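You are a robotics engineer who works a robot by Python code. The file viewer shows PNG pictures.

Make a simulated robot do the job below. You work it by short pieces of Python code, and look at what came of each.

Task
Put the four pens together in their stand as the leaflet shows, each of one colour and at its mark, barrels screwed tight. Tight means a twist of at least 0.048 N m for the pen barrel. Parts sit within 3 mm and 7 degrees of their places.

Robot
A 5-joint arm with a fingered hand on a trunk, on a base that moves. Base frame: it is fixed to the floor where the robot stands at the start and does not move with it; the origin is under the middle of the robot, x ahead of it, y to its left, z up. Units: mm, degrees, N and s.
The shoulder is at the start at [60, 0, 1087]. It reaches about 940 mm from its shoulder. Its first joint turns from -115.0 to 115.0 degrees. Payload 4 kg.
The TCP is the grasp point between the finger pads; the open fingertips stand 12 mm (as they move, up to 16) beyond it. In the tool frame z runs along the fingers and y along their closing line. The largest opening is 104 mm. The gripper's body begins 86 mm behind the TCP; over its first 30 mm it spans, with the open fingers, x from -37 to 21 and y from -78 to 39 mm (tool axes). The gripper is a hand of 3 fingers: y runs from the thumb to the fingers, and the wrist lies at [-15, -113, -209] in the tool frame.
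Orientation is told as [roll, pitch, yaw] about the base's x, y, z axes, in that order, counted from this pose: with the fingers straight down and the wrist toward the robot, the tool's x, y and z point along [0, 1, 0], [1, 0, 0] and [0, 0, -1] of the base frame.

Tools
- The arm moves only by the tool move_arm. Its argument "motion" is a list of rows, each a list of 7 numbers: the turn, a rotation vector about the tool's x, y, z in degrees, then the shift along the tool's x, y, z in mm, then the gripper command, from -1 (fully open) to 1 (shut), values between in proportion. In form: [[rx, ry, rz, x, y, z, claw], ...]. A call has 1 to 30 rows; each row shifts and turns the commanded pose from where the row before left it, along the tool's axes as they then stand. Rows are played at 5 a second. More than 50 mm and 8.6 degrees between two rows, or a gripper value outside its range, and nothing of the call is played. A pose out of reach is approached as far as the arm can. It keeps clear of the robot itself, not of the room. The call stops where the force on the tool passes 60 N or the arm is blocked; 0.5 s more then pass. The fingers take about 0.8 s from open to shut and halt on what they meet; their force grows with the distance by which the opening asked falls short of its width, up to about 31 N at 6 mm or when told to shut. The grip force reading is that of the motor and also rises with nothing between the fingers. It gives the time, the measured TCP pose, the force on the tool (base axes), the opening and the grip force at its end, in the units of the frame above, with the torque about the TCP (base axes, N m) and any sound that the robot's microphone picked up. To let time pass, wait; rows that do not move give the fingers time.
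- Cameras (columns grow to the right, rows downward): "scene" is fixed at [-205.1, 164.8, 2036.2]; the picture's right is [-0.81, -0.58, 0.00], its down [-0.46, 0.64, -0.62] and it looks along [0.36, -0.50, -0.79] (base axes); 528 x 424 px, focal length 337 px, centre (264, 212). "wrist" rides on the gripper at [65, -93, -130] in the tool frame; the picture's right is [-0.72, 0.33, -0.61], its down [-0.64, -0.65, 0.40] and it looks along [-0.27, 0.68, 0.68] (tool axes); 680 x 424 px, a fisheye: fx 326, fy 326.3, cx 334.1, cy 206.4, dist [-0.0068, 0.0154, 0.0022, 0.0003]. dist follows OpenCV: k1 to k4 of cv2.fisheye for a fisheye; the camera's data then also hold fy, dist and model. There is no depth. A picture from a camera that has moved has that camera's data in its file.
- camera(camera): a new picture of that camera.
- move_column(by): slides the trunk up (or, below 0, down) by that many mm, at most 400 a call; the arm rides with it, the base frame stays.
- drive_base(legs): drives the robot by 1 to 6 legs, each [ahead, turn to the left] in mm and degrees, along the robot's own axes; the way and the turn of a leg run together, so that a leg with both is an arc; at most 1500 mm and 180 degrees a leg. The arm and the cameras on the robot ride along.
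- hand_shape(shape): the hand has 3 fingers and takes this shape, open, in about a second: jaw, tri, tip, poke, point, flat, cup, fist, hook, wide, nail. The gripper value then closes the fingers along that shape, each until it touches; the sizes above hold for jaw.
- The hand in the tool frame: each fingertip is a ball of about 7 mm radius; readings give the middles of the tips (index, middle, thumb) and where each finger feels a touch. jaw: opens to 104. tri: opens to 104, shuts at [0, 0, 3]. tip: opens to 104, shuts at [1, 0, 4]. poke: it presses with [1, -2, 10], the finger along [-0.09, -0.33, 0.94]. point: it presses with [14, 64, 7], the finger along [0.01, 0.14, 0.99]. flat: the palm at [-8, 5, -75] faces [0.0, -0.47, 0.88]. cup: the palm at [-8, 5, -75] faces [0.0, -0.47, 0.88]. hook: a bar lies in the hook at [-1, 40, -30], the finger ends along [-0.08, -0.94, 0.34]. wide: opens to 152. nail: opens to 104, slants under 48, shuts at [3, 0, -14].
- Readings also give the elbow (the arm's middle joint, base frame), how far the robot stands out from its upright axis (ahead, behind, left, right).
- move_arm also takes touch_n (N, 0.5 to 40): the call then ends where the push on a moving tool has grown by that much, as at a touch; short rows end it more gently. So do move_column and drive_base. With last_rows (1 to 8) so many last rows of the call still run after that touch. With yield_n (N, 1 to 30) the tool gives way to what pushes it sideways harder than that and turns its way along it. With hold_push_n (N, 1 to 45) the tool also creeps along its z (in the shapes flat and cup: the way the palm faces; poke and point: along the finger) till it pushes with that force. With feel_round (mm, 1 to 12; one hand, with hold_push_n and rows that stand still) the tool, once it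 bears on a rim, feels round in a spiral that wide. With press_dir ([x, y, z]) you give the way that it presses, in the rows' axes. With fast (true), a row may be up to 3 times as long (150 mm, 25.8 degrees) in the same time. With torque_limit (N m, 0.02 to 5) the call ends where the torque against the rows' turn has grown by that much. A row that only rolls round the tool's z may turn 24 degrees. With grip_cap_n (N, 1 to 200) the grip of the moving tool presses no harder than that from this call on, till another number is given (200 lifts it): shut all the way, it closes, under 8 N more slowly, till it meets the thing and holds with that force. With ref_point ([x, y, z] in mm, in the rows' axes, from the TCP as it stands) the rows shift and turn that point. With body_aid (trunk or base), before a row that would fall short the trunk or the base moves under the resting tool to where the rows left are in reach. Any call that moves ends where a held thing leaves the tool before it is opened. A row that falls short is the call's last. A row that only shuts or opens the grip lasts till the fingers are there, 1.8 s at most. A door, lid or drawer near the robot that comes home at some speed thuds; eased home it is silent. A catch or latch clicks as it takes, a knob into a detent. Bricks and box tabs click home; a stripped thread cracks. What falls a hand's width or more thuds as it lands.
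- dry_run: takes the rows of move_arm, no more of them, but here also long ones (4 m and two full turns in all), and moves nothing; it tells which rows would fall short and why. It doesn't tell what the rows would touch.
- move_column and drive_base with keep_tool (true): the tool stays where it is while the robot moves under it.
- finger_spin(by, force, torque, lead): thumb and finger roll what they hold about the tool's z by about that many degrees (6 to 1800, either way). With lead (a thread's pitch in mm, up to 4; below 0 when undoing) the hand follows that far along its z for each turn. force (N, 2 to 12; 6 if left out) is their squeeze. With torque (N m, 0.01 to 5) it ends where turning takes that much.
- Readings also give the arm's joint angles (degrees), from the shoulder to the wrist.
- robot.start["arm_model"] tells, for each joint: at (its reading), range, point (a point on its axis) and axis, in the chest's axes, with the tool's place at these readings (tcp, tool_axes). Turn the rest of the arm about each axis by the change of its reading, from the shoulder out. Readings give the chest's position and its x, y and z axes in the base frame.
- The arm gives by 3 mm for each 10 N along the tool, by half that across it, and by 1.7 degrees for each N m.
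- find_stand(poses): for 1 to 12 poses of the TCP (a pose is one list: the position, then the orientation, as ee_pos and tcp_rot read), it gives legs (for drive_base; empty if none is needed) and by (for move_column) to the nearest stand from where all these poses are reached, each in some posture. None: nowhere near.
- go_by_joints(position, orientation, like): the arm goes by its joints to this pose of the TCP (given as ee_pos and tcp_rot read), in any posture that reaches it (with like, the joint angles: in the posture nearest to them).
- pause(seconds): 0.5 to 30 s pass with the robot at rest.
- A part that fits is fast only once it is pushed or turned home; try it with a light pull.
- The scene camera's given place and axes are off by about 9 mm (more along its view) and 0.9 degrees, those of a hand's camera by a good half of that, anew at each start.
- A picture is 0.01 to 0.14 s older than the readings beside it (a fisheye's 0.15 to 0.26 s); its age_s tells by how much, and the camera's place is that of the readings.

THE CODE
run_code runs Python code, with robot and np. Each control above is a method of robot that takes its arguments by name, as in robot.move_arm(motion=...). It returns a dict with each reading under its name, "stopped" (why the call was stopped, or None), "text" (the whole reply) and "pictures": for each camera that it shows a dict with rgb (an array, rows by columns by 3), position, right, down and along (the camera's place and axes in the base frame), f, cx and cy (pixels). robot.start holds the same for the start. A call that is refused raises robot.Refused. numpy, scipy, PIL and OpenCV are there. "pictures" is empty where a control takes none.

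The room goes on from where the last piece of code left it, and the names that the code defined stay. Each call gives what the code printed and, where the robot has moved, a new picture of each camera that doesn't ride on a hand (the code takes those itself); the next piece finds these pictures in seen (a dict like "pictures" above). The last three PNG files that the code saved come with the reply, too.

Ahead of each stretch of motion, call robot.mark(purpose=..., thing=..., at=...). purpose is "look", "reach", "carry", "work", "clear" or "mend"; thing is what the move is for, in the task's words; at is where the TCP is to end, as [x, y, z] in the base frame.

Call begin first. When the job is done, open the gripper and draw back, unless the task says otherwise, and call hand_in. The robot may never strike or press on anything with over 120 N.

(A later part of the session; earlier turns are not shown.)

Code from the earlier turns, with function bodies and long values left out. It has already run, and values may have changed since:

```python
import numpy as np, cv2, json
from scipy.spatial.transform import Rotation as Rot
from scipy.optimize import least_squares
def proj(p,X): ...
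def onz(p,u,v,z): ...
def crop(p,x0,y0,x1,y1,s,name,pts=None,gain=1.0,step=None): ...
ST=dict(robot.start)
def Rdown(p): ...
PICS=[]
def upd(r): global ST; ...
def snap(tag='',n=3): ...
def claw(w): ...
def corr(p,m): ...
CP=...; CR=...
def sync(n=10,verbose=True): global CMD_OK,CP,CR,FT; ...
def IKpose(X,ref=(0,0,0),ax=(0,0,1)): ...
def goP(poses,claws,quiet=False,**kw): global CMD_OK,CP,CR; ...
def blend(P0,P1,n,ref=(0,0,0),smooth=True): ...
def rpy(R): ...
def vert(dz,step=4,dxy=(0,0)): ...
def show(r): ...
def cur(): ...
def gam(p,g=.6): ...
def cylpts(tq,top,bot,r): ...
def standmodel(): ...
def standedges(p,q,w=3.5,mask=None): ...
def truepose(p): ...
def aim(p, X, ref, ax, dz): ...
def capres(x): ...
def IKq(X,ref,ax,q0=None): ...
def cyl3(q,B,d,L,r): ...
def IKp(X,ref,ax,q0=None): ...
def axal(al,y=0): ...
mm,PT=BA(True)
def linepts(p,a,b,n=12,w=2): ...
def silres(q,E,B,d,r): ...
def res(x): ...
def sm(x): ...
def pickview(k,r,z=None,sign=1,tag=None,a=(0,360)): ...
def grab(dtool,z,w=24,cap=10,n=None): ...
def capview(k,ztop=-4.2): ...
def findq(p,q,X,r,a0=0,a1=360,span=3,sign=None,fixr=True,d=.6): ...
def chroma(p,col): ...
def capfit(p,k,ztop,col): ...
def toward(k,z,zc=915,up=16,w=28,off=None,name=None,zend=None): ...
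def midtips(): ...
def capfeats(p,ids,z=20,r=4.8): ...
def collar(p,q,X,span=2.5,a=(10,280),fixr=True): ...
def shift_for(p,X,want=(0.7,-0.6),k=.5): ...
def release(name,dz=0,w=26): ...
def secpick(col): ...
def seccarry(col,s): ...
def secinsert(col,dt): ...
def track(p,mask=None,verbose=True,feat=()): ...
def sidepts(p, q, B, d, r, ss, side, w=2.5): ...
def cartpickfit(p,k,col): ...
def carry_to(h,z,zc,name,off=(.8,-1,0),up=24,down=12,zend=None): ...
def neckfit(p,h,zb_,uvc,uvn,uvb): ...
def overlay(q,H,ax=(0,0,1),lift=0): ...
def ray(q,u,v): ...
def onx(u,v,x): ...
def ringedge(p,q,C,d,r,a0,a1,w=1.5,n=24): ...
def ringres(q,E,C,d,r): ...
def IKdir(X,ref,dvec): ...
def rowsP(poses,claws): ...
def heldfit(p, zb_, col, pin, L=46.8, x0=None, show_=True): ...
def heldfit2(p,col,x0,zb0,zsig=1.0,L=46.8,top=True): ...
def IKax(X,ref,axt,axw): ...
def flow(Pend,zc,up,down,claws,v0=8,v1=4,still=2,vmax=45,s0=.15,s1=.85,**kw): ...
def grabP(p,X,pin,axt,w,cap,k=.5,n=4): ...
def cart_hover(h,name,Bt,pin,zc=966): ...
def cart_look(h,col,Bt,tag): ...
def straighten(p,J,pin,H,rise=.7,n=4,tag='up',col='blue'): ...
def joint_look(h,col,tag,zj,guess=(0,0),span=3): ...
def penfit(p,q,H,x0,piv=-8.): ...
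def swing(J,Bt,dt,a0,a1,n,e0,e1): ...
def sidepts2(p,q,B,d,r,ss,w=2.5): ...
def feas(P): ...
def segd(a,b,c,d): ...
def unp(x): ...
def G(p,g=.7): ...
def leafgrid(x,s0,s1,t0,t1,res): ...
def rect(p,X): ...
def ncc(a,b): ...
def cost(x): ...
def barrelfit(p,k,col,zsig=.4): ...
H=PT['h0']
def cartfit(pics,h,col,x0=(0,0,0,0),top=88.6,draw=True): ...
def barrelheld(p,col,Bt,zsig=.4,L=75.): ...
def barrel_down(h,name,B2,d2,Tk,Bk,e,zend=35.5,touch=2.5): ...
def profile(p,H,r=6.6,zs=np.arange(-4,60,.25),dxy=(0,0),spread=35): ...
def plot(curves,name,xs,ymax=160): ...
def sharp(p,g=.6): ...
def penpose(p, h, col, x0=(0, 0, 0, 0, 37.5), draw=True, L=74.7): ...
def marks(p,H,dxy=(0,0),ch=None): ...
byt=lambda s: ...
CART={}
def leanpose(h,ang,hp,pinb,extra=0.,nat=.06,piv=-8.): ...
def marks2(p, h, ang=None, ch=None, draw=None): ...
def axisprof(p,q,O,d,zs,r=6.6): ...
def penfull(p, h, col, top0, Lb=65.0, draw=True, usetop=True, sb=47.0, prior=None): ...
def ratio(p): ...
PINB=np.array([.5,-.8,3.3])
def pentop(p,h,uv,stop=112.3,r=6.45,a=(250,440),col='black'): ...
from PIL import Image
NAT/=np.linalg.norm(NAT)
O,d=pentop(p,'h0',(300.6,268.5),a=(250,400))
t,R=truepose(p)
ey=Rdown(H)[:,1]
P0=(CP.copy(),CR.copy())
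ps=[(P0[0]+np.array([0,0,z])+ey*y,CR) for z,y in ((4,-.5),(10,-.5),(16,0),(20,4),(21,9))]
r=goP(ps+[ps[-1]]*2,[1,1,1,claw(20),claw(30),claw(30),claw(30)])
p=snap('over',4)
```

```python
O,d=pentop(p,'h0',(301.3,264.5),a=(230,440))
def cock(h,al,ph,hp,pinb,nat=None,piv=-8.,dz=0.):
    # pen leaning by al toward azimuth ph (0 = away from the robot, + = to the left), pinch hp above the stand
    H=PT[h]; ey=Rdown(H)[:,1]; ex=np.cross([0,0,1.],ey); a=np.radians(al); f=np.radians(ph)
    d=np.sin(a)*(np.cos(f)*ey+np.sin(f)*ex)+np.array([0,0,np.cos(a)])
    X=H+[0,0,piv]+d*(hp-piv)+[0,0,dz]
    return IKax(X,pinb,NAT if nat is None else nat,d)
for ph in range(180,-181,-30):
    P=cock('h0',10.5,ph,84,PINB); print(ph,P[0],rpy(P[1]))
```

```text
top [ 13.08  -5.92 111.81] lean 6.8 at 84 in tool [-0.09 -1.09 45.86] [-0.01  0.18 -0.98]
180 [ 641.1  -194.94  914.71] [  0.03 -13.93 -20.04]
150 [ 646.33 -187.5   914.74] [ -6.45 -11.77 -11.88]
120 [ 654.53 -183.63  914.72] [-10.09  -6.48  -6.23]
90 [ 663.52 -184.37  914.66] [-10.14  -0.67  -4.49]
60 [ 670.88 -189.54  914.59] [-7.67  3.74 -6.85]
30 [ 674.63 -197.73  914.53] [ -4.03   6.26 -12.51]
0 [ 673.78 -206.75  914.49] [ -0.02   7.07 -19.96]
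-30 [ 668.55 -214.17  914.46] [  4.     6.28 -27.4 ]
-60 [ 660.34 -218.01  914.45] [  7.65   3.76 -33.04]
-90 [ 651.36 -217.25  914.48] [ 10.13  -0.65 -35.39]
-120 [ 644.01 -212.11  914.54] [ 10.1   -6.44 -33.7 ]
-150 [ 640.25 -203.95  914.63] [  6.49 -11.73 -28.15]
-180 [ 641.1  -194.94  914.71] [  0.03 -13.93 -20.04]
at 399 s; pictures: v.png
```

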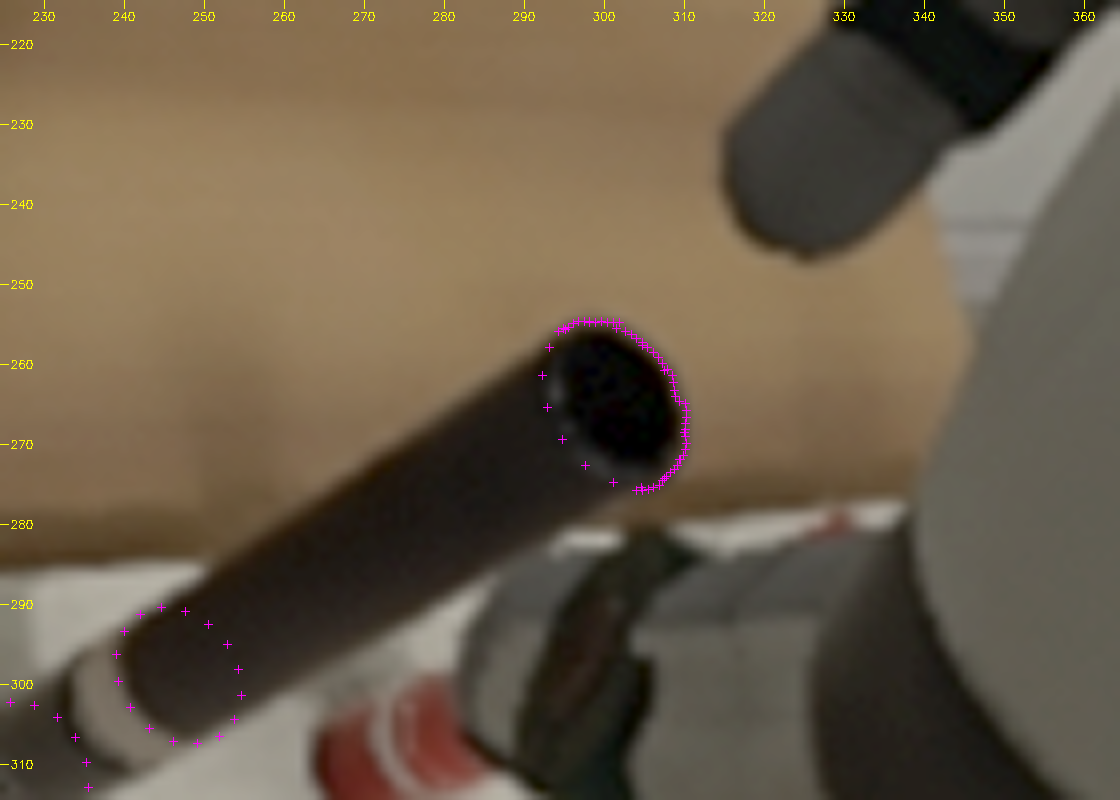

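```python
PIN2=np.array([0.3,-.8,3.3])
Pg=IKax(O+86*d,PIN2,NAT,d); Pa=IKax(O+116*d,PIN2,NAT,d)
robot.mark(purpose='reach',thing='black pen barrel',at=[float(v) for v in Pg[0]])
ps=blend((CP,CR),Pa,2,ref=PIN2,smooth=False)+[(Pa[0]+(Pg[0]-Pa[0])*s,Pg[1]) for s in (.35,.7,.92,1)]
r=goP(ps+[Pg]*2,claw(25)); show(r)
p=snap('regrip',4); q=corr(p,mm); uv=proj(q,O+112*d); print(uv)
O3,d3=pentop(p,'h0',uv,a=(270,360))
t,R=truepose(p); print('prev axis in tool',R.T@(O+86*d-t))
```

```text
t 401.1 pos [668.1, -207.1, 918.5] rot [0.5, 3.3, -20.9] F [-0.7, -0.3, 0.0] T [-0.05, -0.03, 0.02] w 24.0 ff 0.1 stop None
    mean force: [0.44, -0.16, 0.27] | fingertips: [[0.0, 20.3, 3.7], [-8.9, -4.4, -47.0], [0.0, -19.9, 2.1]]
[338.19 246.8 ]
top [ 20.23 -12.4  111.86] lean 11.2 at 84 in tool [-0.68  4.8   7.36] [-0.03  0.14 -0.99]
prev axis in tool [ 1.96 -1.75  4.66]
at 401 s; pictures: scene, v.png
```

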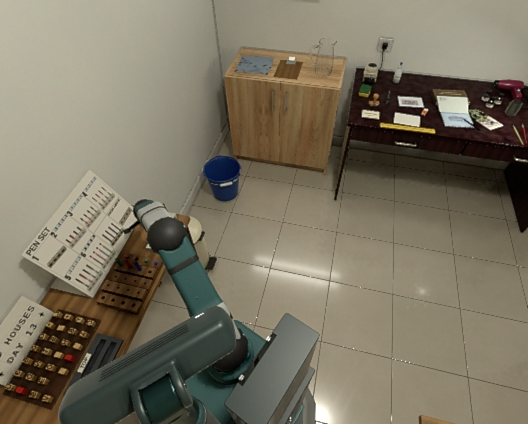

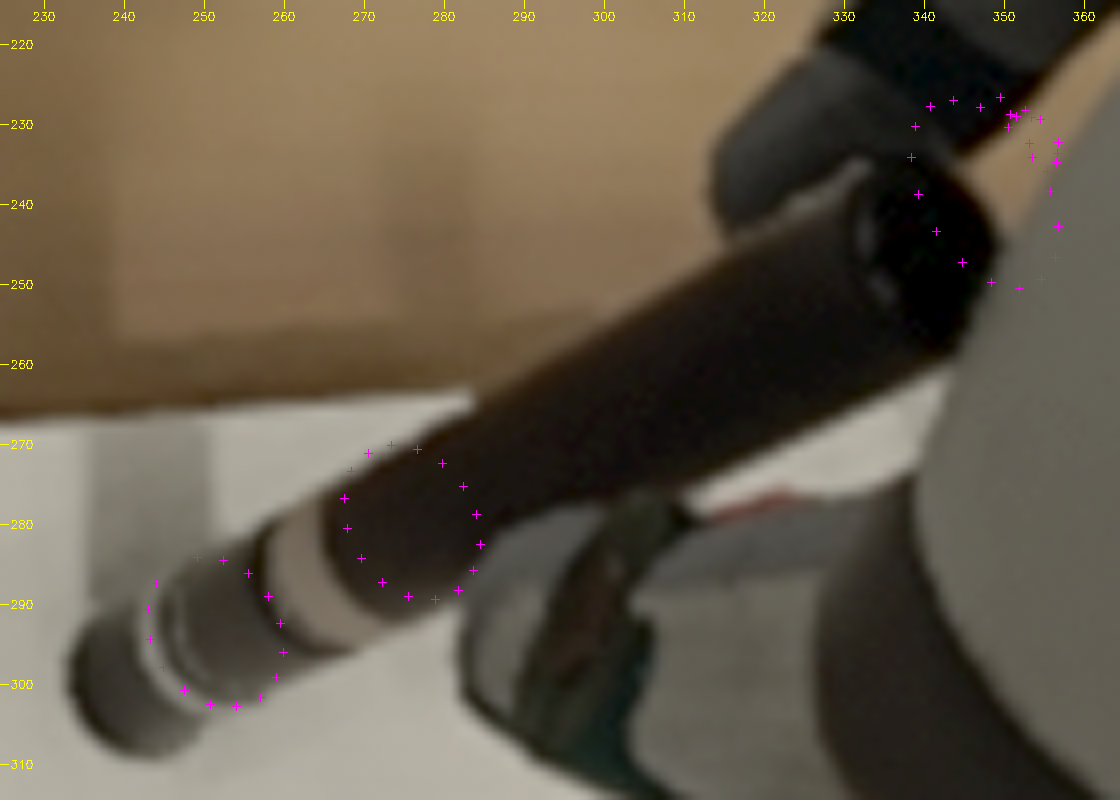

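```python
def penside(p,h,top0,col='black',stop=112.3,draw=True,arc=(295,345),ss=(52,80)):
    # pen axis through the hole's pivot: both flanks of the barrel plus the free arc of its top
    H=PT[h]; q=corr(p,mm); pc=p if col=='black' else chroma(p,col); x=np.array(top0,float)
    def unp(x):
        O=H+[0,0,-8]; d=np.array([x[0],x[1],stop+8.]); d/=np.linalg.norm(d); return O+8*d+[0,0,3*np.hypot(*d[:2])],d
    for it in range(3):
        O,d=unp(x); w=3 if it==0 else 1.8
        S=np.vstack([sidepts(pc,q,O,d,6.55,np.arange(52,80,1.5),1,w=w),sidepts(pc,q,O,d,6.55,np.r_[np.arange(48,58,1.5),np.arange(88,108,1.5)],-1,w=w)])
        Et=ringedge(pc,q,O+stop*d,d,6.45,*arc,w=w)
        def rs(x):
            O,d=unp(x); return np.r_[silres(q,S,O,d,6.6)/.4,ringres(q,Et,O+stop*d,d,6.45)/.3]
        x=least_squares(rs,x,loss='cauchy').x
    O,d=unp(x); t,R=truepose(p); s=(t+R@PINB-O)@d
    print('top',x,'lean %.1f'%np.degrees(np.arccos(d[2])),'s %.1f'%s,'in tool',R.T@(O+s*d-t),R.T@d)
    if draw: crop(gam(p,.6),225,215,365,315,8,'v.png',pts=np.vstack([S,Et,cyl3(q,O+47*d,d,stop-47,6.55)]))
    return O,d
O3,d3=penside(p,'h0',(13.1,-5.9)); print(CP-truepose(p)[0])
```

```text
top [13.88 -7.76] lean 7.5 s 87.0 in tool [ 0.85 -0.66  3.31] [-0.01  0.07 -1.  ]
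[-0.35  1.93 -1.29]
at 401 s; pictures: v.png
```

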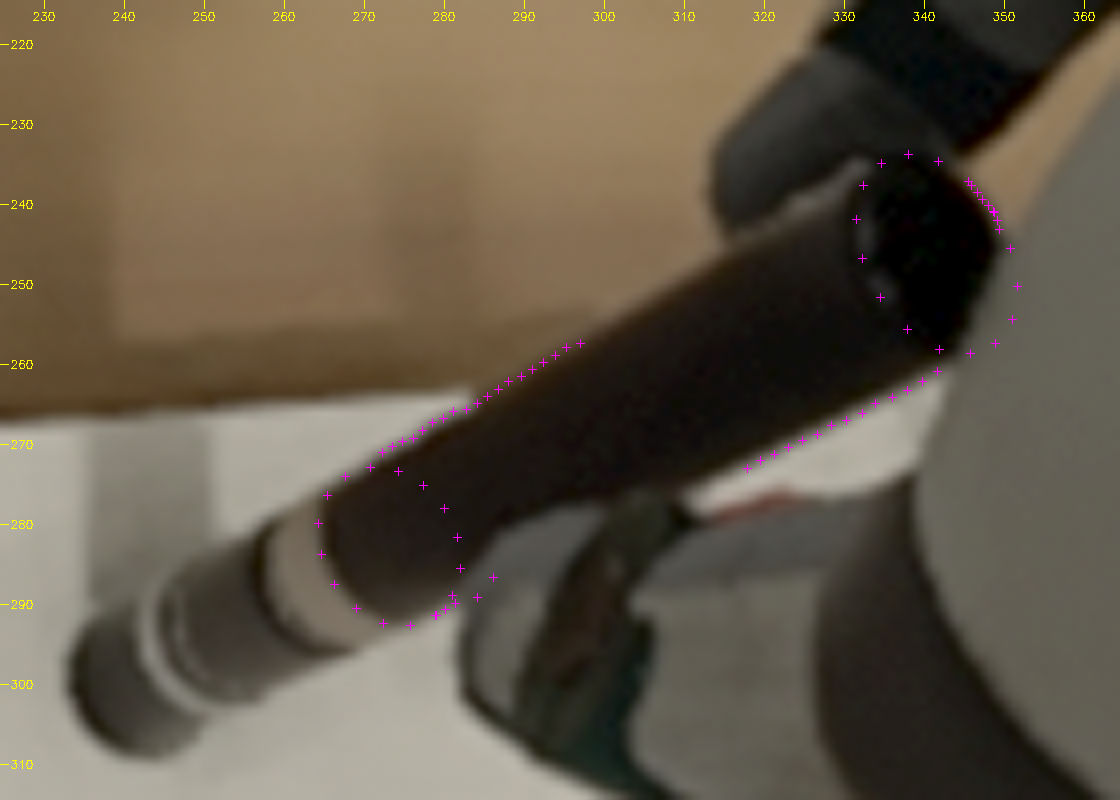

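```python
r=goP([(CP,CR)],1,grip_cap_n=10); show(r)
p=snap('g0',6); print(marks2(p,'h0')); ratio(p)
O3,d3=penside(p,'h0',(13.5,-7))
rr=[robot.camera(camera='wrist') for i in range(3)]; print([ (x.get('torque'),x.get('contact_force')) for x in rr]); print(rr[0]['text'][:400])
```

```text
t 402.6 pos [668.1, -207.0, 918.4] rot [0.5, 3.3, -20.9] F [-0.8, 0.2, -0.1] T [-0.02, 0.02, -0.01] w 8.1 ff 10.0 stop None
    mean force: [-0.07, -0.25, 0.17] | fingertips: [[1.4, 9.6, 4.4], [-9.3, -3.1, -53.2], [-0.3, -12.4, 3.3]] | touch: [[1.6, 6.1, 4.2], -, [0.4, -7.7, 2.4]]
{'capband': 16.84, 'bandtop': 48.44, 'diff': 31.6}
g0 cap 16.84 shoulder 36.63 dark 37.58 bandlow 39.19 bandtop 48.44 | top-dark (scaled) 11.21
top [ 23.1  -17.22] lean 13.5 s 86.1 in tool [-3.39  8.23  5.08] [-0.05  0.17 -0.98]
[(None, None), (None, None), (None, None)]
taken
at 403 s; pictures: scene, v.png
```

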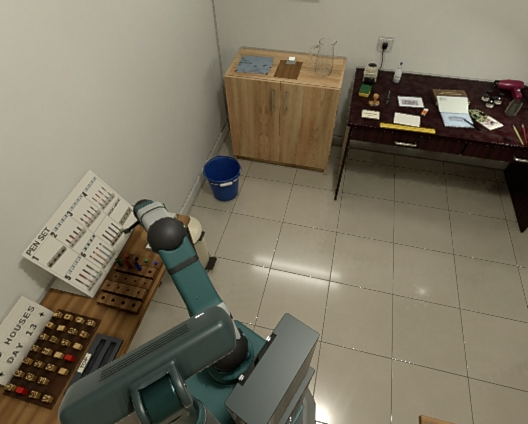

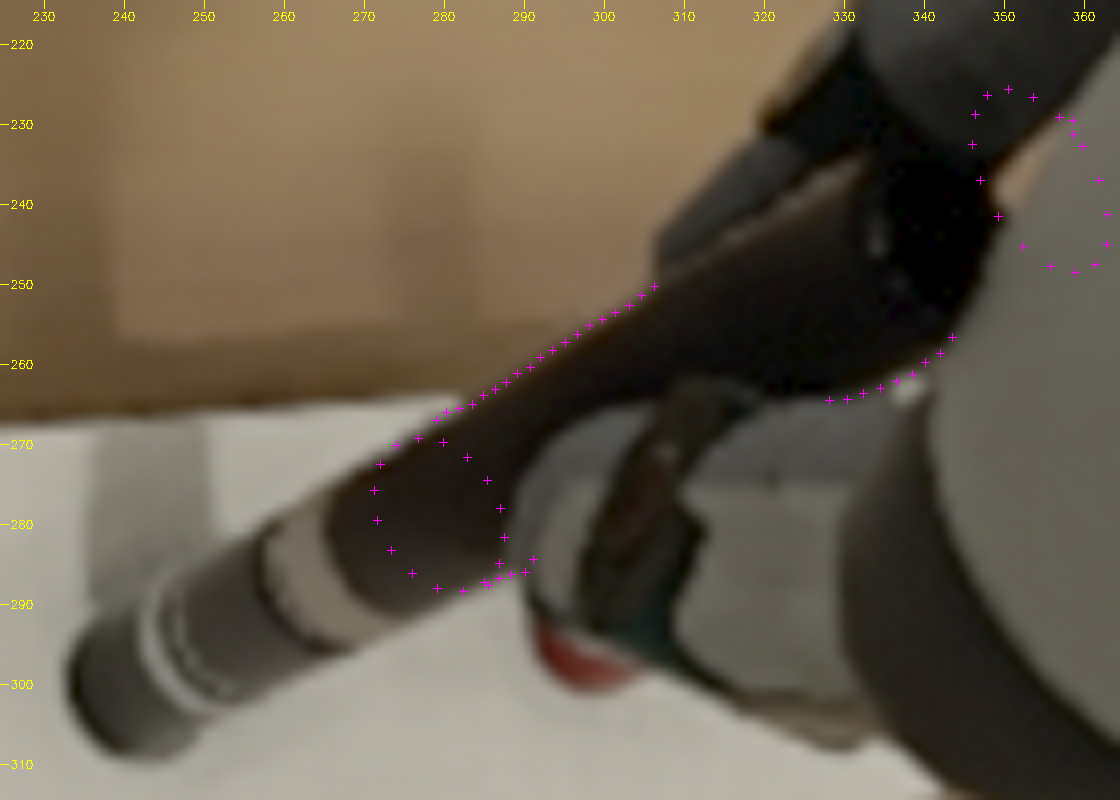

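```python
def leanP(h,u,v,hp,pinb=None,dz=0.,hinge=0.):
    # u: lean to the left, v: lean away from the robot (degrees); hinge: extra roll of the hand about the closing line
    al=np.hypot(u,v); ph=np.degrees(np.arctan2(u,v))
    nat=Rot.from_rotvec([0,hinge,0],degrees=True).as_matrix()@NAT
    return cock(h,al,ph,hp,PINB if pinb is None else pinb,nat,dz=dz)
def resample(h,pts,hp,maxdeg=8.0,first=None):
    pts=np.array(pts,float); dense=[]
    for a,b in zip(pts[:-1],pts[1:]):
        n=max(1,int(np.ceil(np.abs(b-a).max()/1.0))); dense+=[a+(b-a)*k/n for k in range(1,n+1)]
    Ps=[leanP(h,x[0],x[1],hp,dz=x[2],hinge=x[3] if len(x)>3 else 0.) for x in dense]
    Rs=[CR if first is None else first]+[P[1] for P in Ps]; L=np.r_[0,np.cumsum([np.degrees(Rot.from_matrix(a.T@b).magnitude()) for a,b in zip(Rs[:-1],Rs[1:])])]
    n=int(np.ceil(L[-1]/maxdeg)); X=np.array([pts[0]]+dense); out=[]
    for s in np.linspace(0,L[-1],n+1)[1:]:
        x=[np.interp(s,L,X[:,j]) for j in range(X.shape[1])]; out.append(leanP(h,x[0],x[1],hp,dz=x[2],hinge=x[3] if len(x)>3 else 0.))
    return out
def pol(al,ph,dz=0.): return [al*np.sin(np.radians(ph)),al*np.cos(np.radians(ph)),dz]
def stroke(al,upto=-60): return [[6,1,.3],pol(al-1,75)]+[pol(al,f) for f in np.arange(60,upto-1,-10)]
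def back(al): return [pol(al-1.5,-75),[-6,1.5,.3],[0,0,.3]]
HP=np.linalg.norm(CP+CR@PINB-(H+[0,0,-8]))-8; print('hp',HP)
al=11.5
path=[pol(7,-5),[3,3.5,.3]]+stroke(al)+back(al)+stroke(al)+back(al)+stroke(al,-20)
ps=resample('h0',path,HP); print(len(ps))
robot.mark(purpose='work',thing='black pen barrel (screw tight)',at=[float(v) for v in ps[-1][0]])
ps=ps+[ps[-1]]*2
for i in range(0,len(ps),30): r=goP(ps[i:i+30],1)
show(r)
p=snap('c1',6); print(marks2(p,'h0')); ratio(p)
crop(gam(p,.6),225,215,365,315,8,'v.png')
```

```text
hp 86.00021276571663
26
t 408.6 pos [672.9, -212.9, 917.9] rot [2.9, 7.6, -25.5] F [-0.6, 2.2, 0.5] T [0.01, -0.01, -0.02] w 4.8 ff 10.1 stop None
    mean force: [-0.55, 0.87, 1.06] | fingertips: [[1.2, 9.1, 4.2], [-8.0, -2.0, -58.1], [0.9, -12.7, 2.7]] | touch: [[1.2, 5.2, 3.9], -, [2.1, -7.8, 2.8]]
{'capband': 15.46, 'bandtop': 47.22, 'diff': 31.76}
c1 cap 15.46 shoulder 35.13 dark 36.27 bandlow 38.50 bandtop 47.22 | top-dark (scaled) 11.27
at 409 s; pictures: scene, v.png
```

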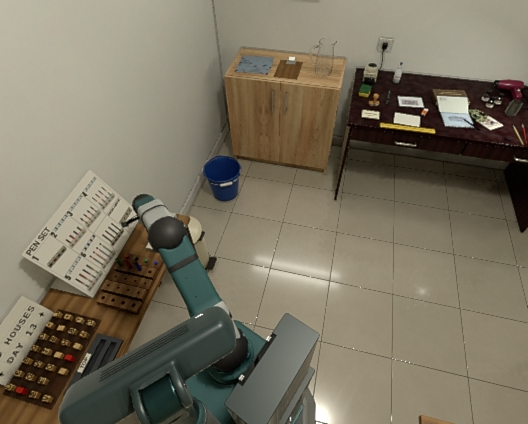

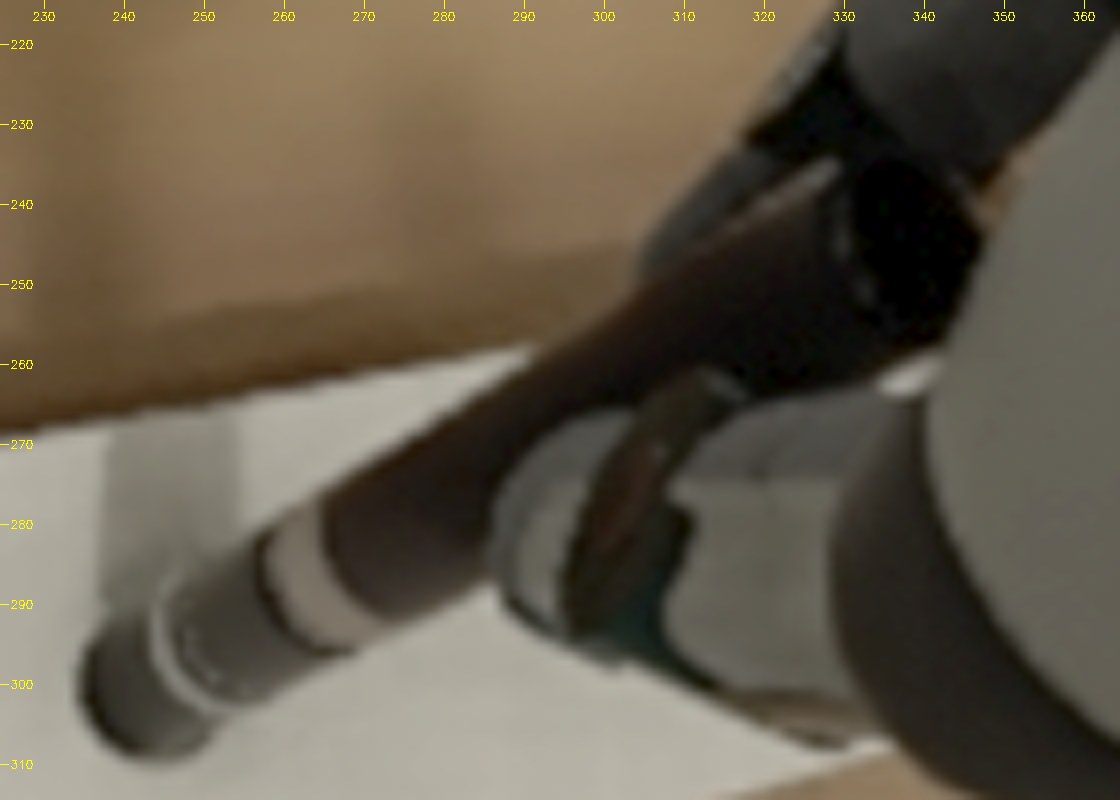

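```python
def tqs(n=6,dt=.5):
    T=[];F=[]
    for i in range(n):
        r=upd(robot.pause(seconds=dt)); T.append(r['torque']); F.append(r['contact_force'])
    T=np.array(T);F=np.array(F); d=CR@NAT
    print('T',T.mean(0).round(3),'sd',T.std(0).round(3),'axial %.3f'%(T.mean(0)@d),'F',F.mean(0).round(2)); return r
r=tqs(6); print(r['text'])
```

```text
T [ 0.01 -0.02  0.  ] sd [0.01 0.01 0.02] axial 0.008 F [-0.37  1.22  1.05]
time: 411.6
ee_pos: [672.7, -213.3, 918.0]
tcp_rot: [2.9, 7.6, -25.5]
contact_force: [-0.4, 1.3, 1.1]
mean force: [-0.32, 1.33, 0.67]
torque: [0.03, -0.02, 0.02]
gripper_width: 4.8
finger_force: 9.7
shape: tip
fingertips: [[1.2, 9.1, 4.2], [-8.0, -2.0, -58.1], [0.9, -12.7, 2.7]]
touch: [[0.7, 4.5, 3.9], -, [0.7, -8.5, 3.4]]
joint angles: [20.9, 41.3, 0.0, 84.7, 0.0, 24.4, 5.8]
elbow: [296.1, -92.8, 1315.9]
trunk travel left (down, up): [-600.0, 390.0]
robot x, y, heading: [-1.5, -1.8, 0.2]
stands out: [723.0, 286.0, 326.0, 326.0]
chest position: [0.6, -0.5, 1086.3]
chest axes: [[1.0, 0.0, 0.0001], [0.0, 1.0, -0.0001], [-0.0001, 0.0001, 1.0]]
at 412 s; pictures: scene
```

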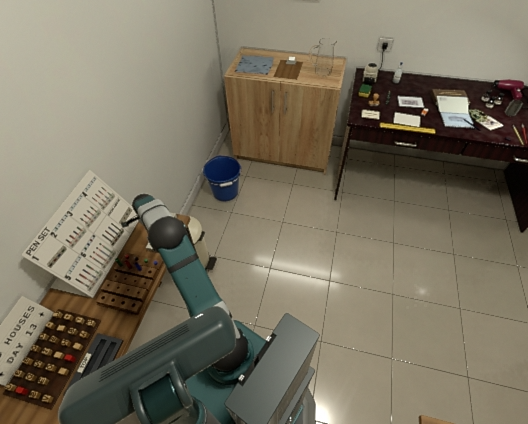

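```python
def cycles(h,n,al,hp,start=-20,end=-20,still=2,**kw):
    path=[pol(al,f) for f in np.arange(start,-61,-10)]
    for i in range(n): path+=back(al)+stroke(al,-60 if i<n-1 else end)
    ps=resample(h,path,hp); ps=ps+[ps[-1]]*still; print(len(ps),'rows')
    for i in range(0,len(ps),30):
        r=goP(ps[i:i+30],1,**kw)
        if r['stopped'] or r.get('heard'): break
    show(r); return r
r=cycles('h0',6,11.5,HP)
p=snap('c2',6); print(marks2(p,'h0')); ratio(p)
crop(gam(p,.6),225,215,365,315,8,'v.png')
```

```text
61 rows
t 418.1 pos [670.3, -215.5, 916.9] rot [4.5, 7.0, -28.6] F [-0.8, 2.2, 3.1] T [0.01, -0.02, 0.02] w 6.7 ff 9.9 stop None
t 424.6 pos [672.6, -213.4, 916.6] rot [2.8, 7.6, -25.3] F [-2.2, 0.4, -0.6] T [-0.01, 0.04, 0.02] w 6.6 ff 4.7 stop None
t 425.3 pos [672.3, -213.8, 916.8] rot [2.8, 7.6, -25.4] F [-1.6, -0.4, 0.6] T [-0.01, 0.03, 0.02] w 7.0 ff 4.7 stop None
    mean force: [-1.62, 0.49, 0.03] | fingertips: [[1.0, 9.3, 4.1], [-7.6, -2.3, -56.7], [1.3, -12.0, 3.3]] | touch: [[2.8, 4.7, 3.8], -, [2.6, -5.4, 3.4]]
{'capband': 14.33, 'bandtop': 45.27, 'diff': 30.93}
c2 cap 14.33 shoulder 33.37 dark 34.24 bandlow 36.21 bandtop 45.27 | top-dark (scaled) 11.86
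at 425 s; pictures: scene, v.png
```

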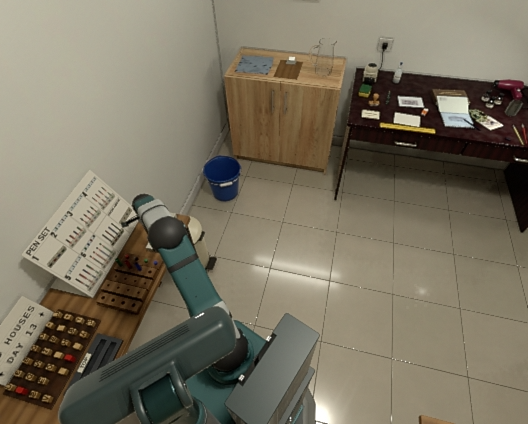

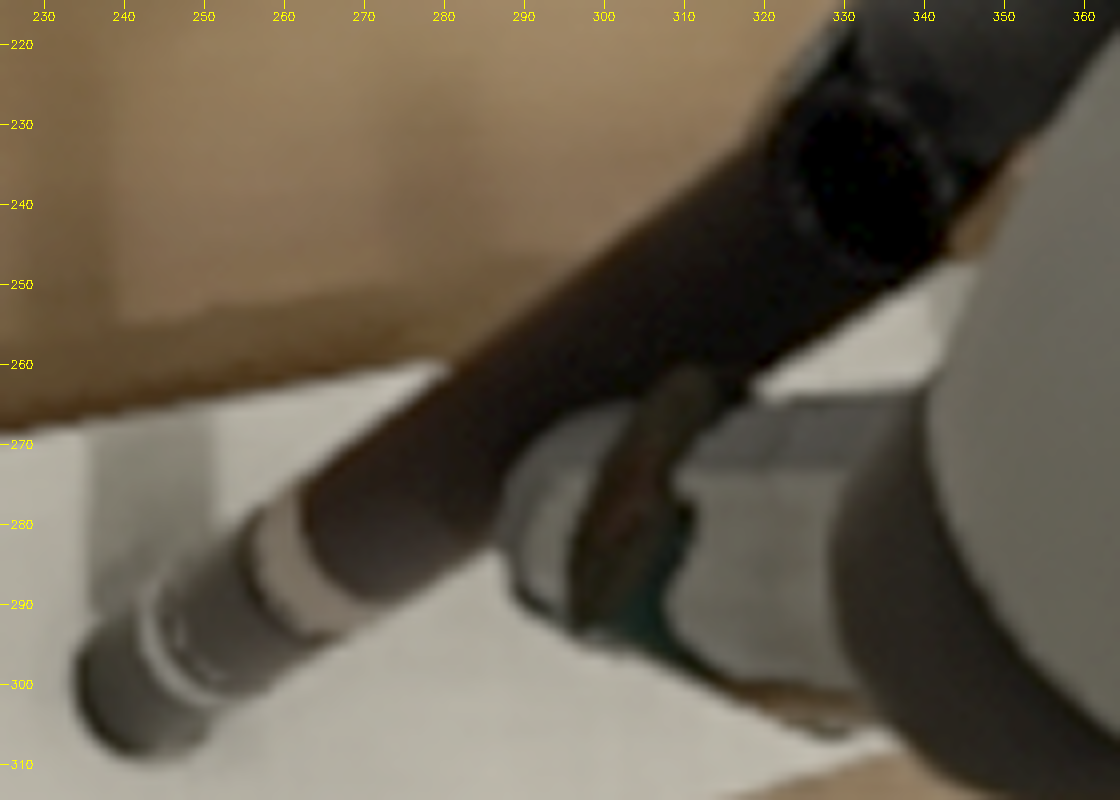

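```python
q=corr(p,mm); T=onz(q,332.5,236.5,H[2]+111); print(T-H)
O_,d_,sb=penfull(p,'h0','black',(T-H)[:2],usetop=False,prior=None); ratio(p)
def prof_axis(p,O,d):
    q=corr(p,mm); zs=np.arange(-4,60,.25); a=axisprof(p,q,O,d,zs); p['prof']=(zs,a.mean(1)); ratio(p); return zs,a.mean(1)
dd=(T-(H+[0,0,-8])); dd/=np.linalg.norm(dd); OO=H+[0,0,-8]+8*dd
z2,v2=prof_axis(p,OO,dd)
t,R=truepose(p); print('in tool',R.T@(OO+86*dd-t))
```

```text
[ 21.26  -8.96 111.  ]
c2 top [17.42 -6.99] sb 50.01 capband 17.05 bandtop 50.03 diff 32.98 rms 0.39
c2 cap 17.05 shoulder 37.57 dark 38.73 bandlow 42.18 bandtop 50.03 | top-dark (scaled) 11.15
c2 cap 15.29 shoulder 34.46 dark 35.75 bandlow 38.82 bandtop 46.73 | top-dark (scaled) 11.48
in tool [ 6.32 -0.52  4.11]
at 425 s; pictures: v.png
```

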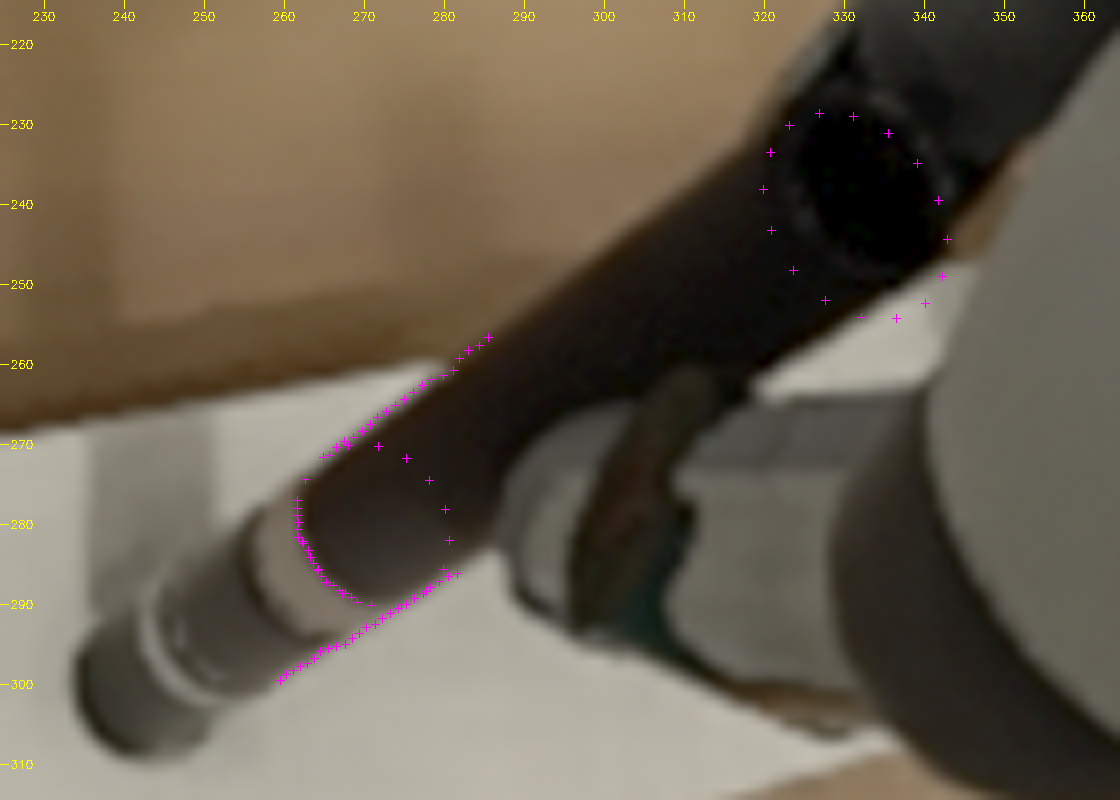

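```python
print([ (i,x['tag']) for i,x in enumerate(PICS)][-40:])
ims=[]
for tg in ('g0','c1','c2'):
    pp=[x for x in PICS if x['tag']==tg][-1]
    ims.append(np.array(Image.fromarray(gam(pp,.55)).crop((230,262,290,318)).resize((480,448),Image.BICUBIC)))
Image.fromarray(np.hstack(ims)).save('w.png')
Image.fromarray(gam(p,.8)).crop((60,0,340,150)).resize((1400,750),Image.BICUBIC).save('v.png')
```

```text
[(104, 'Cgreen_up2'), (105, 'Cgreen_press'), (106, 'Cgreen_swing'), (107, 'Cgreen_free'), (108, 'Cgreen_free2'), (109, 'chk'), (110, 'Cgreen_low'), (111, 'Cgreen_lowgrip'), (112, 'Cgreen_press2'), (113, 'Cgreen_press3'), (114, 'overDblack'), (115, 'grip'), (116, 'Dblack_over'), (117, 'Dblack_down'), (118, 'Dblack_spin1'), (119, 'Dblack_spin1b'), (120, 'Dblack_spin2'), (121, 'Dblack_pull'), (122, 'Dblack_clear'), (123, 'Dblack_rein'), (124, 'Dblack_press'), (125, 'Dblack_ease'), (126, 'Dblack_pull2'), (127, 'Dblack_lean'), (128, 'Dblack_lean2'), (129, 'Dblack_spin3'), (130, 'Dblack_spin4'), (131, 'Dblack_spin4b'), (132, 'Dblack_re'), (133, 'now'), (134, 'regrip'), (135, 'upr'), (136, 'over'), (137, 'press'), (138, 'press'), (139, 'over'), (140, 'regrip'), (141, 'g0'), (142, 'c1'), (143, 'c2')]
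at 425 s; pictures: w.png, v.png
```

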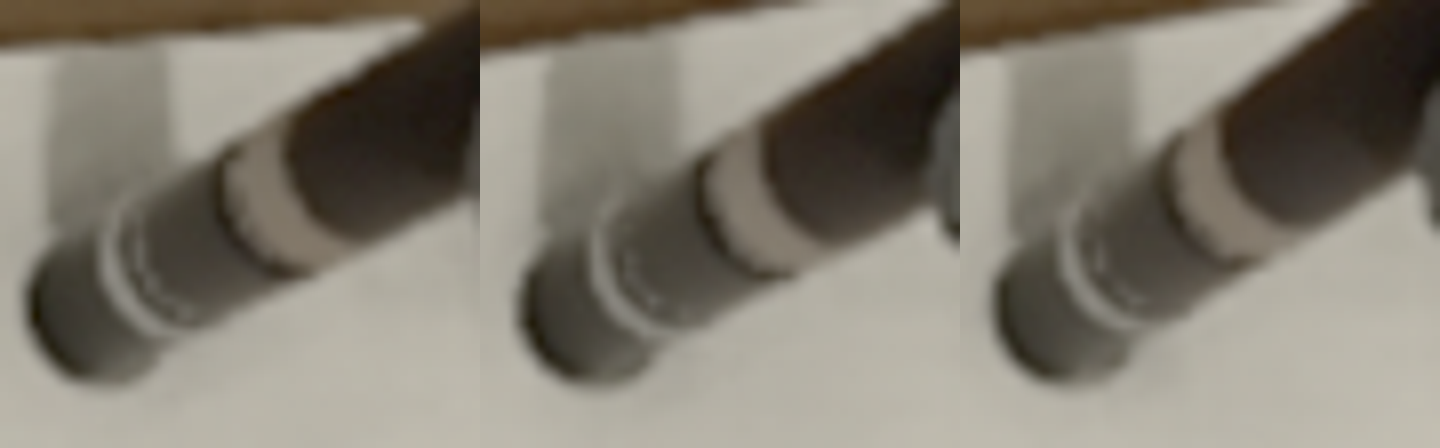

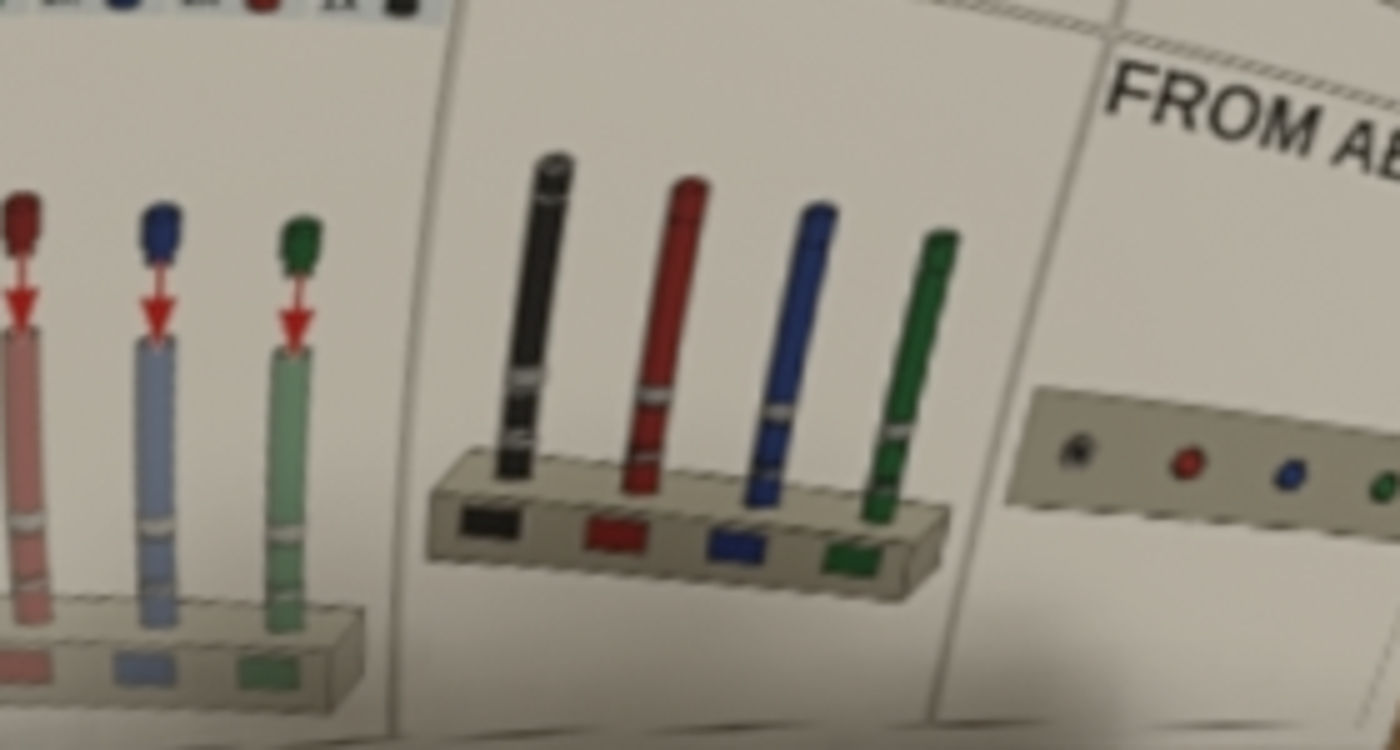

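```python
def axis_from(p,h,uv,z=111.5):
    H=PT[h]; q=corr(p,mm); T=onz(q,*uv,H[2]+z); d=T-(H+[0,0,-8]); d/=np.linalg.norm(d); return H+[0,0,-8]+8*d,d
def nprof(p,O,d):
    q=corr(p,mm); zs=np.arange(-4,60,.25); vv=axisprof(p,q,O,d,zs).mean(1); g=np.gradient(vv)
    def pk(f,z0,z1):
        k=np.where((zs>=z0)&(zs<=z1))[0]; i=k[np.argmax(f[k])]; return zs[i]+.25*.5*(f[i-1]-f[i+1])/(f[i-1]-2*f[i]+f[i+1])
    cb=pk(vv,9,20); bt=pk(-g,38,56); print(p['tag'],cb,bt,bt-cb); return np.interp(zs,zs-cb+14.7,vv)
cur=[]
for tg,uv,z,c in (('g0',(340.5,245.5),111.8,(255,0,0)),('c1',(339.5,245.5),110.7,(0,160,0)),('c2',(332.5,236.5),110.7,(0,0,255))):
    pp=byt(tg); cur.append((nprof(pp,*axis_from(pp,'h0',uv,z)),c))
plot(cur,'w.png',np.arange(-4,60,.25),ymax=140)
```

```text
g0 16.964004028588533 48.82405635714531 31.860052328556776
c1 15.324599623680115 46.962210830301046 31.63761120662093
c2 15.167710483074188 46.55223203077912 31.384521547704935
at 425 s; pictures: w.png
```

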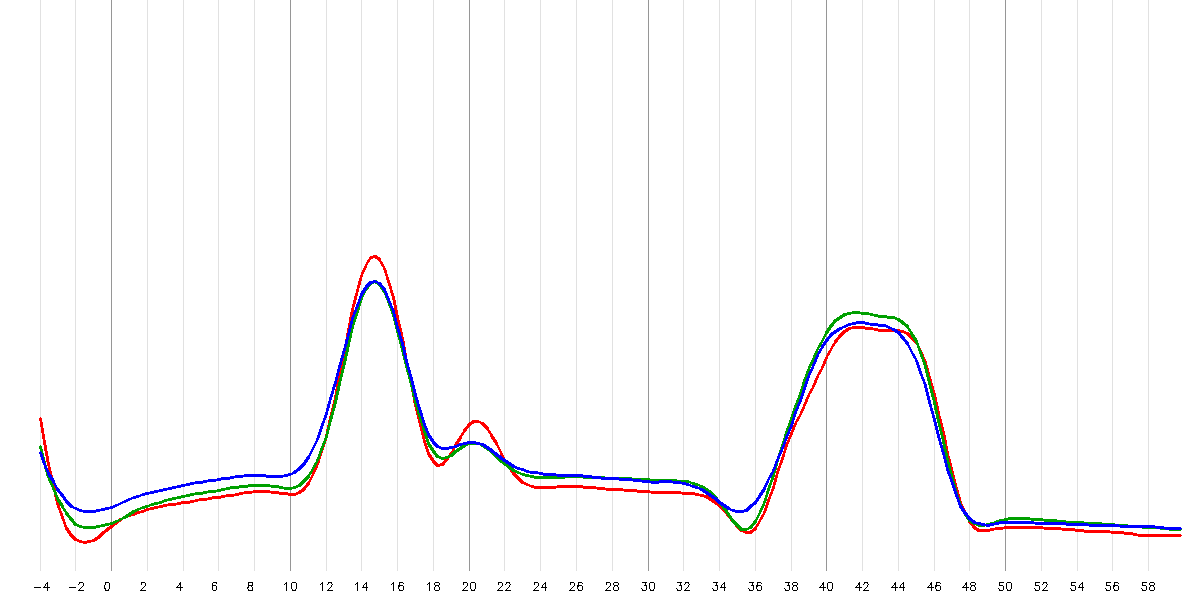

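```python
t,R=truepose(p); pin=R.T@(OO+85*dd-t); ax=R.T@dd; print(pin,ax, CP-t)
pin=np.array([5.3,-.8,pin[2]])
Pu=IKax(H+[0,0,85.3],pin,ax,np.array([0,0,1.])); print(Pu[0],rpy(Pu[1]))
robot.mark(purpose='mend',thing='black pen barrel',at=[float(v) for v in Pu[0]])
r=goP(blend((CP,CR),Pu,5,ref=pin)+[Pu]*2,1); show(r)
p=snap('upr2',6); q=corr(p,mm); print(proj(q,H+[0,0,112]))
crop(gam(p,.6),225,215,365,315,8,'v.png',pts=cyl3(q,H+[0,0,47],np.array([0,0,1.]),65,6.55))
```

```text
[ 6.27 -0.58  5.11] [ 0.06  0.06 -1.  ] [ 0.58  0.13 -0.73]
[ 655.19 -205.46  918.99] [  3.27  -3.35 -24.77]
t 426.8 pos [654.3, -206.6, 919.5] rot [3.2, -3.4, -24.8] F [-0.2, 1.3, 0.5] T [0.02, 0.0, -0.01] w 6.0 ff 4.9 stop None
    mean force: [-0.05, -0.1, 0.09] | fingertips: [[1.7, 9.9, 4.1], [-9.0, -2.4, -57.2], [0.8, -11.0, 2.4]] | touch: [[2.4, 6.0, 4.3], -, [2.5, -4.7, 2.4]]
[329.13 236.05]
at 427 s; pictures: scene, v.png
```

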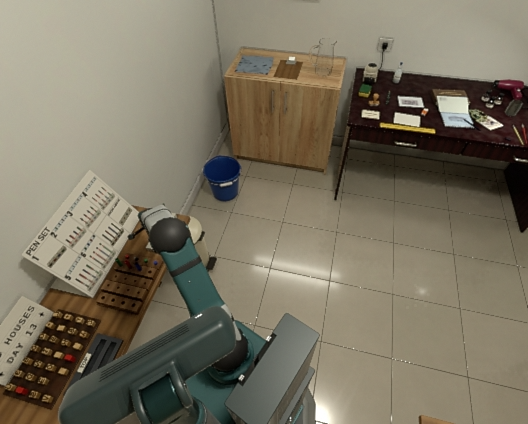

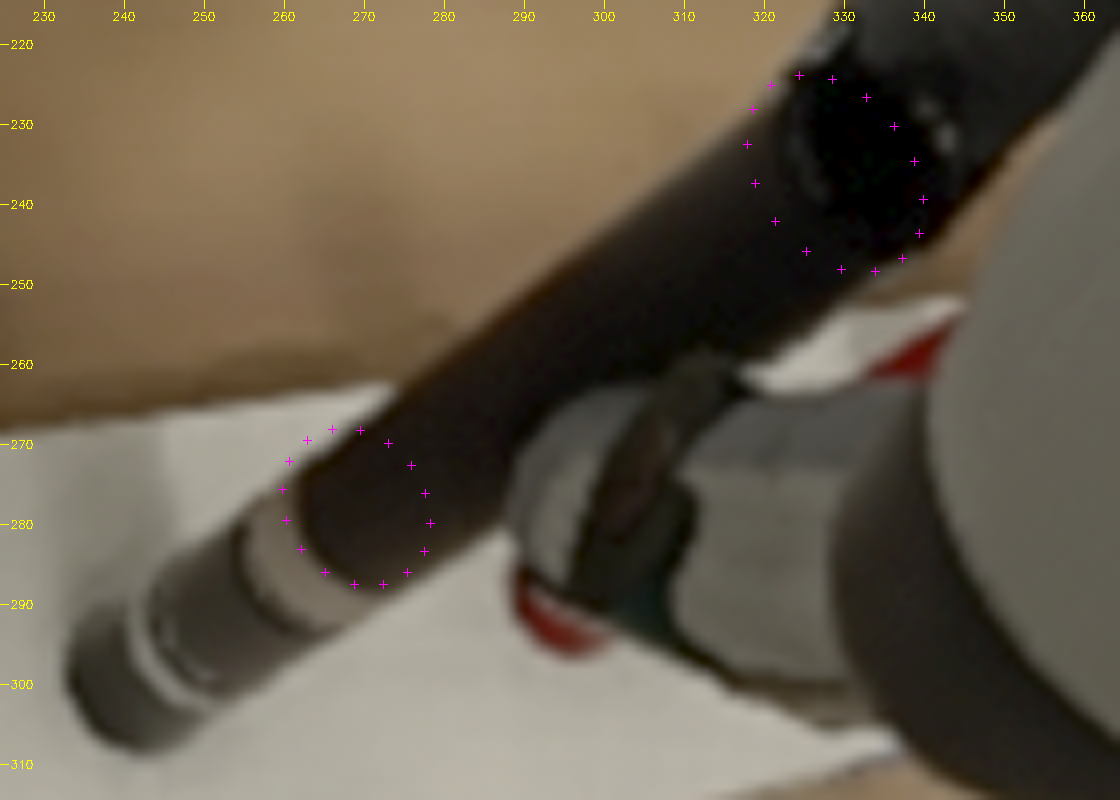

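```python
P0=(CP.copy(),CR.copy())
Pt=IKax(H+[0,0.5,124.5],np.array([.5,-.4,3.5]),NAT,np.array([0,0,1.]))
robot.mark(purpose='mend',thing='black pen barrel',at=[float(v) for v in Pt[0]])
bl=blend(P0,Pt,5,smooth=False)
ps=[(P0[0]-[0,0,1.],P0[1]),(P0[0]-[0,0,1.],P0[1])]+[(P0[0]+(Pt[0]-P0[0])*s,b[1]) for s,b in zip((.1,.3,.6,.85,1),bl)]+[Pt]*2
r=goP(ps,[1]+[claw(30)]*8); show(r)
p=snap('over2',8); track(p); p1=PICS[136]; track(p1)
for pp in (p1,p):
    q=corr(pp,mm); O_,d_=pentop(pp,'h0',proj(q,H+[0,0,112]),a=(250,350) if pp is p1 else (230,440))
    nprof(pp,O_,d_)
```

```text
t 429.8 pos [656.4, -202.2, 957.8] rot [0.0, -3.5, -20.1] F [0.2, -0.8, 1.0] T [0.0, 0.02, 0.01] w 27.6 ff 0.2 stop None
    mean force: [0.13, -0.31, -0.07] | fingertips: [[0.2, 21.6, 3.5], [-9.1, -3.2, -48.3], [-0.5, -23.4, 3.2]]
track dp [ 0.66  0.29 -1.    0.   -0.    0.01] {'back': 32, 'front': 46, 'left': 23}
track dp [ 0.54 -0.4  -0.62 -0.01 -0.    0.01] {'back': 33, 'front': 45, 'left': 23}
top [ -0.37  -0.7  112.31] lean 0.4 at 84 in tool [ 0.08 -2.98 41.61] [-0.01  0.06 -1.  ]
over 13.975282607600093 46.48394950479269 32.5086668971926
top [ -0.56   0.74 112.31] lean 0.4 at 84 in tool [ 1.7  -3.24 43.1 ] [ 0.    0.06 -1.  ]
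over2 13.145032957196236 46.180992893874645 33.03595993667841
at 430 s; pictures: scene, v.png
```

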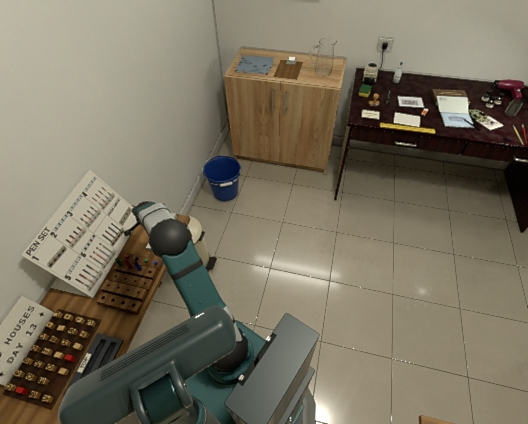

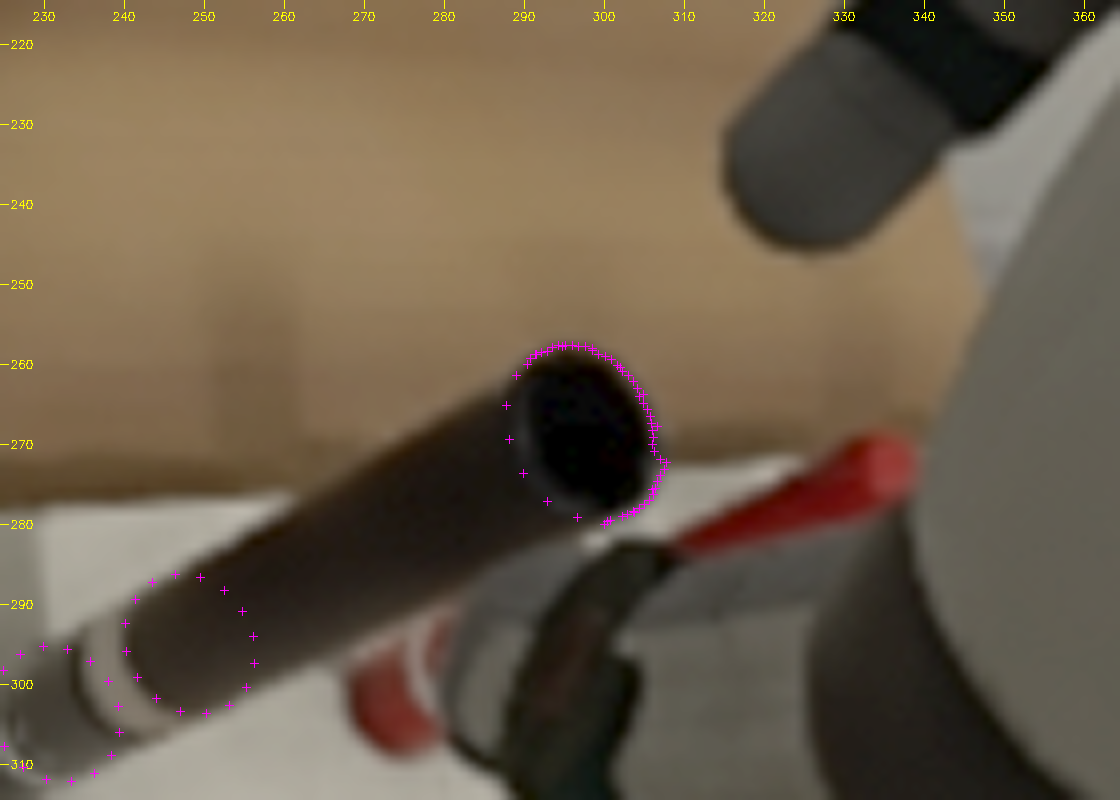

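```python
q=corr(p,mm); H1=PT['h1']; print(CART['h1'][2]-H1, onz(q,335.7,272.6,H1[2]+89.5)-H1)
POKE=np.array([1,-2,10.]); PAX=np.array([-.09,-.33,.94]); PAX/=np.linalg.norm(PAX); PC=POKE-7*PAX
AXP=PAX*.7+np.array([0,0,.3]); AXP/=np.linalg.norm(AXP)
Tr=CART['h1'][2]
Pp=IKpose(Tr+[0,0,36],PC,AXP); print(Pp[0],rpy(Pp[1]))
robot.mark(purpose='reach',thing='red pen (press home in the stand)',at=[float(v) for v in Pp[0]])
ps=blend((CP,CR),Pp,5); ps=[(a+[0,0,4*np.sin(np.pi*(i+1)/5)],b) for i,(a,b) in enumerate(ps)]
r=goP(ps,claw(30)); 
r=upd(robot.hand_shape(shape='poke')); CMD_OK=False; show(r)
p=snap('poke',4); track(p); q=corr(p,mm)
crop(gam(p,.6),215,195,395,335,7,'v.png',pts=proj(q,np.array([Tr,H1])))
```

```text
[ 0.17  1.71 88.53] [ 0.87  1.09 89.5 ]
[ 673.45 -246.18  956.52] [  3.76 -13.53 -27.35]
t 431.1 pos [672.9, -246.4, 956.7] rot [3.8, -13.5, -27.2] F [-0.2, -1.1, -0.1] T [-0.01, -0.01, -0.02] w 27.6 ff 0.1 stop None
    fingertips: [[2.8, 7.4, 5.4], [-9.3, -4.5, -44.6], [10.3, 1.4, -38.8]]
track dp [ 0.88  0.35 -1.3   0.   -0.    0.02] {'back': 40, 'front': 76, 'left': 23}
at 433 s; pictures: scene, v.png
```

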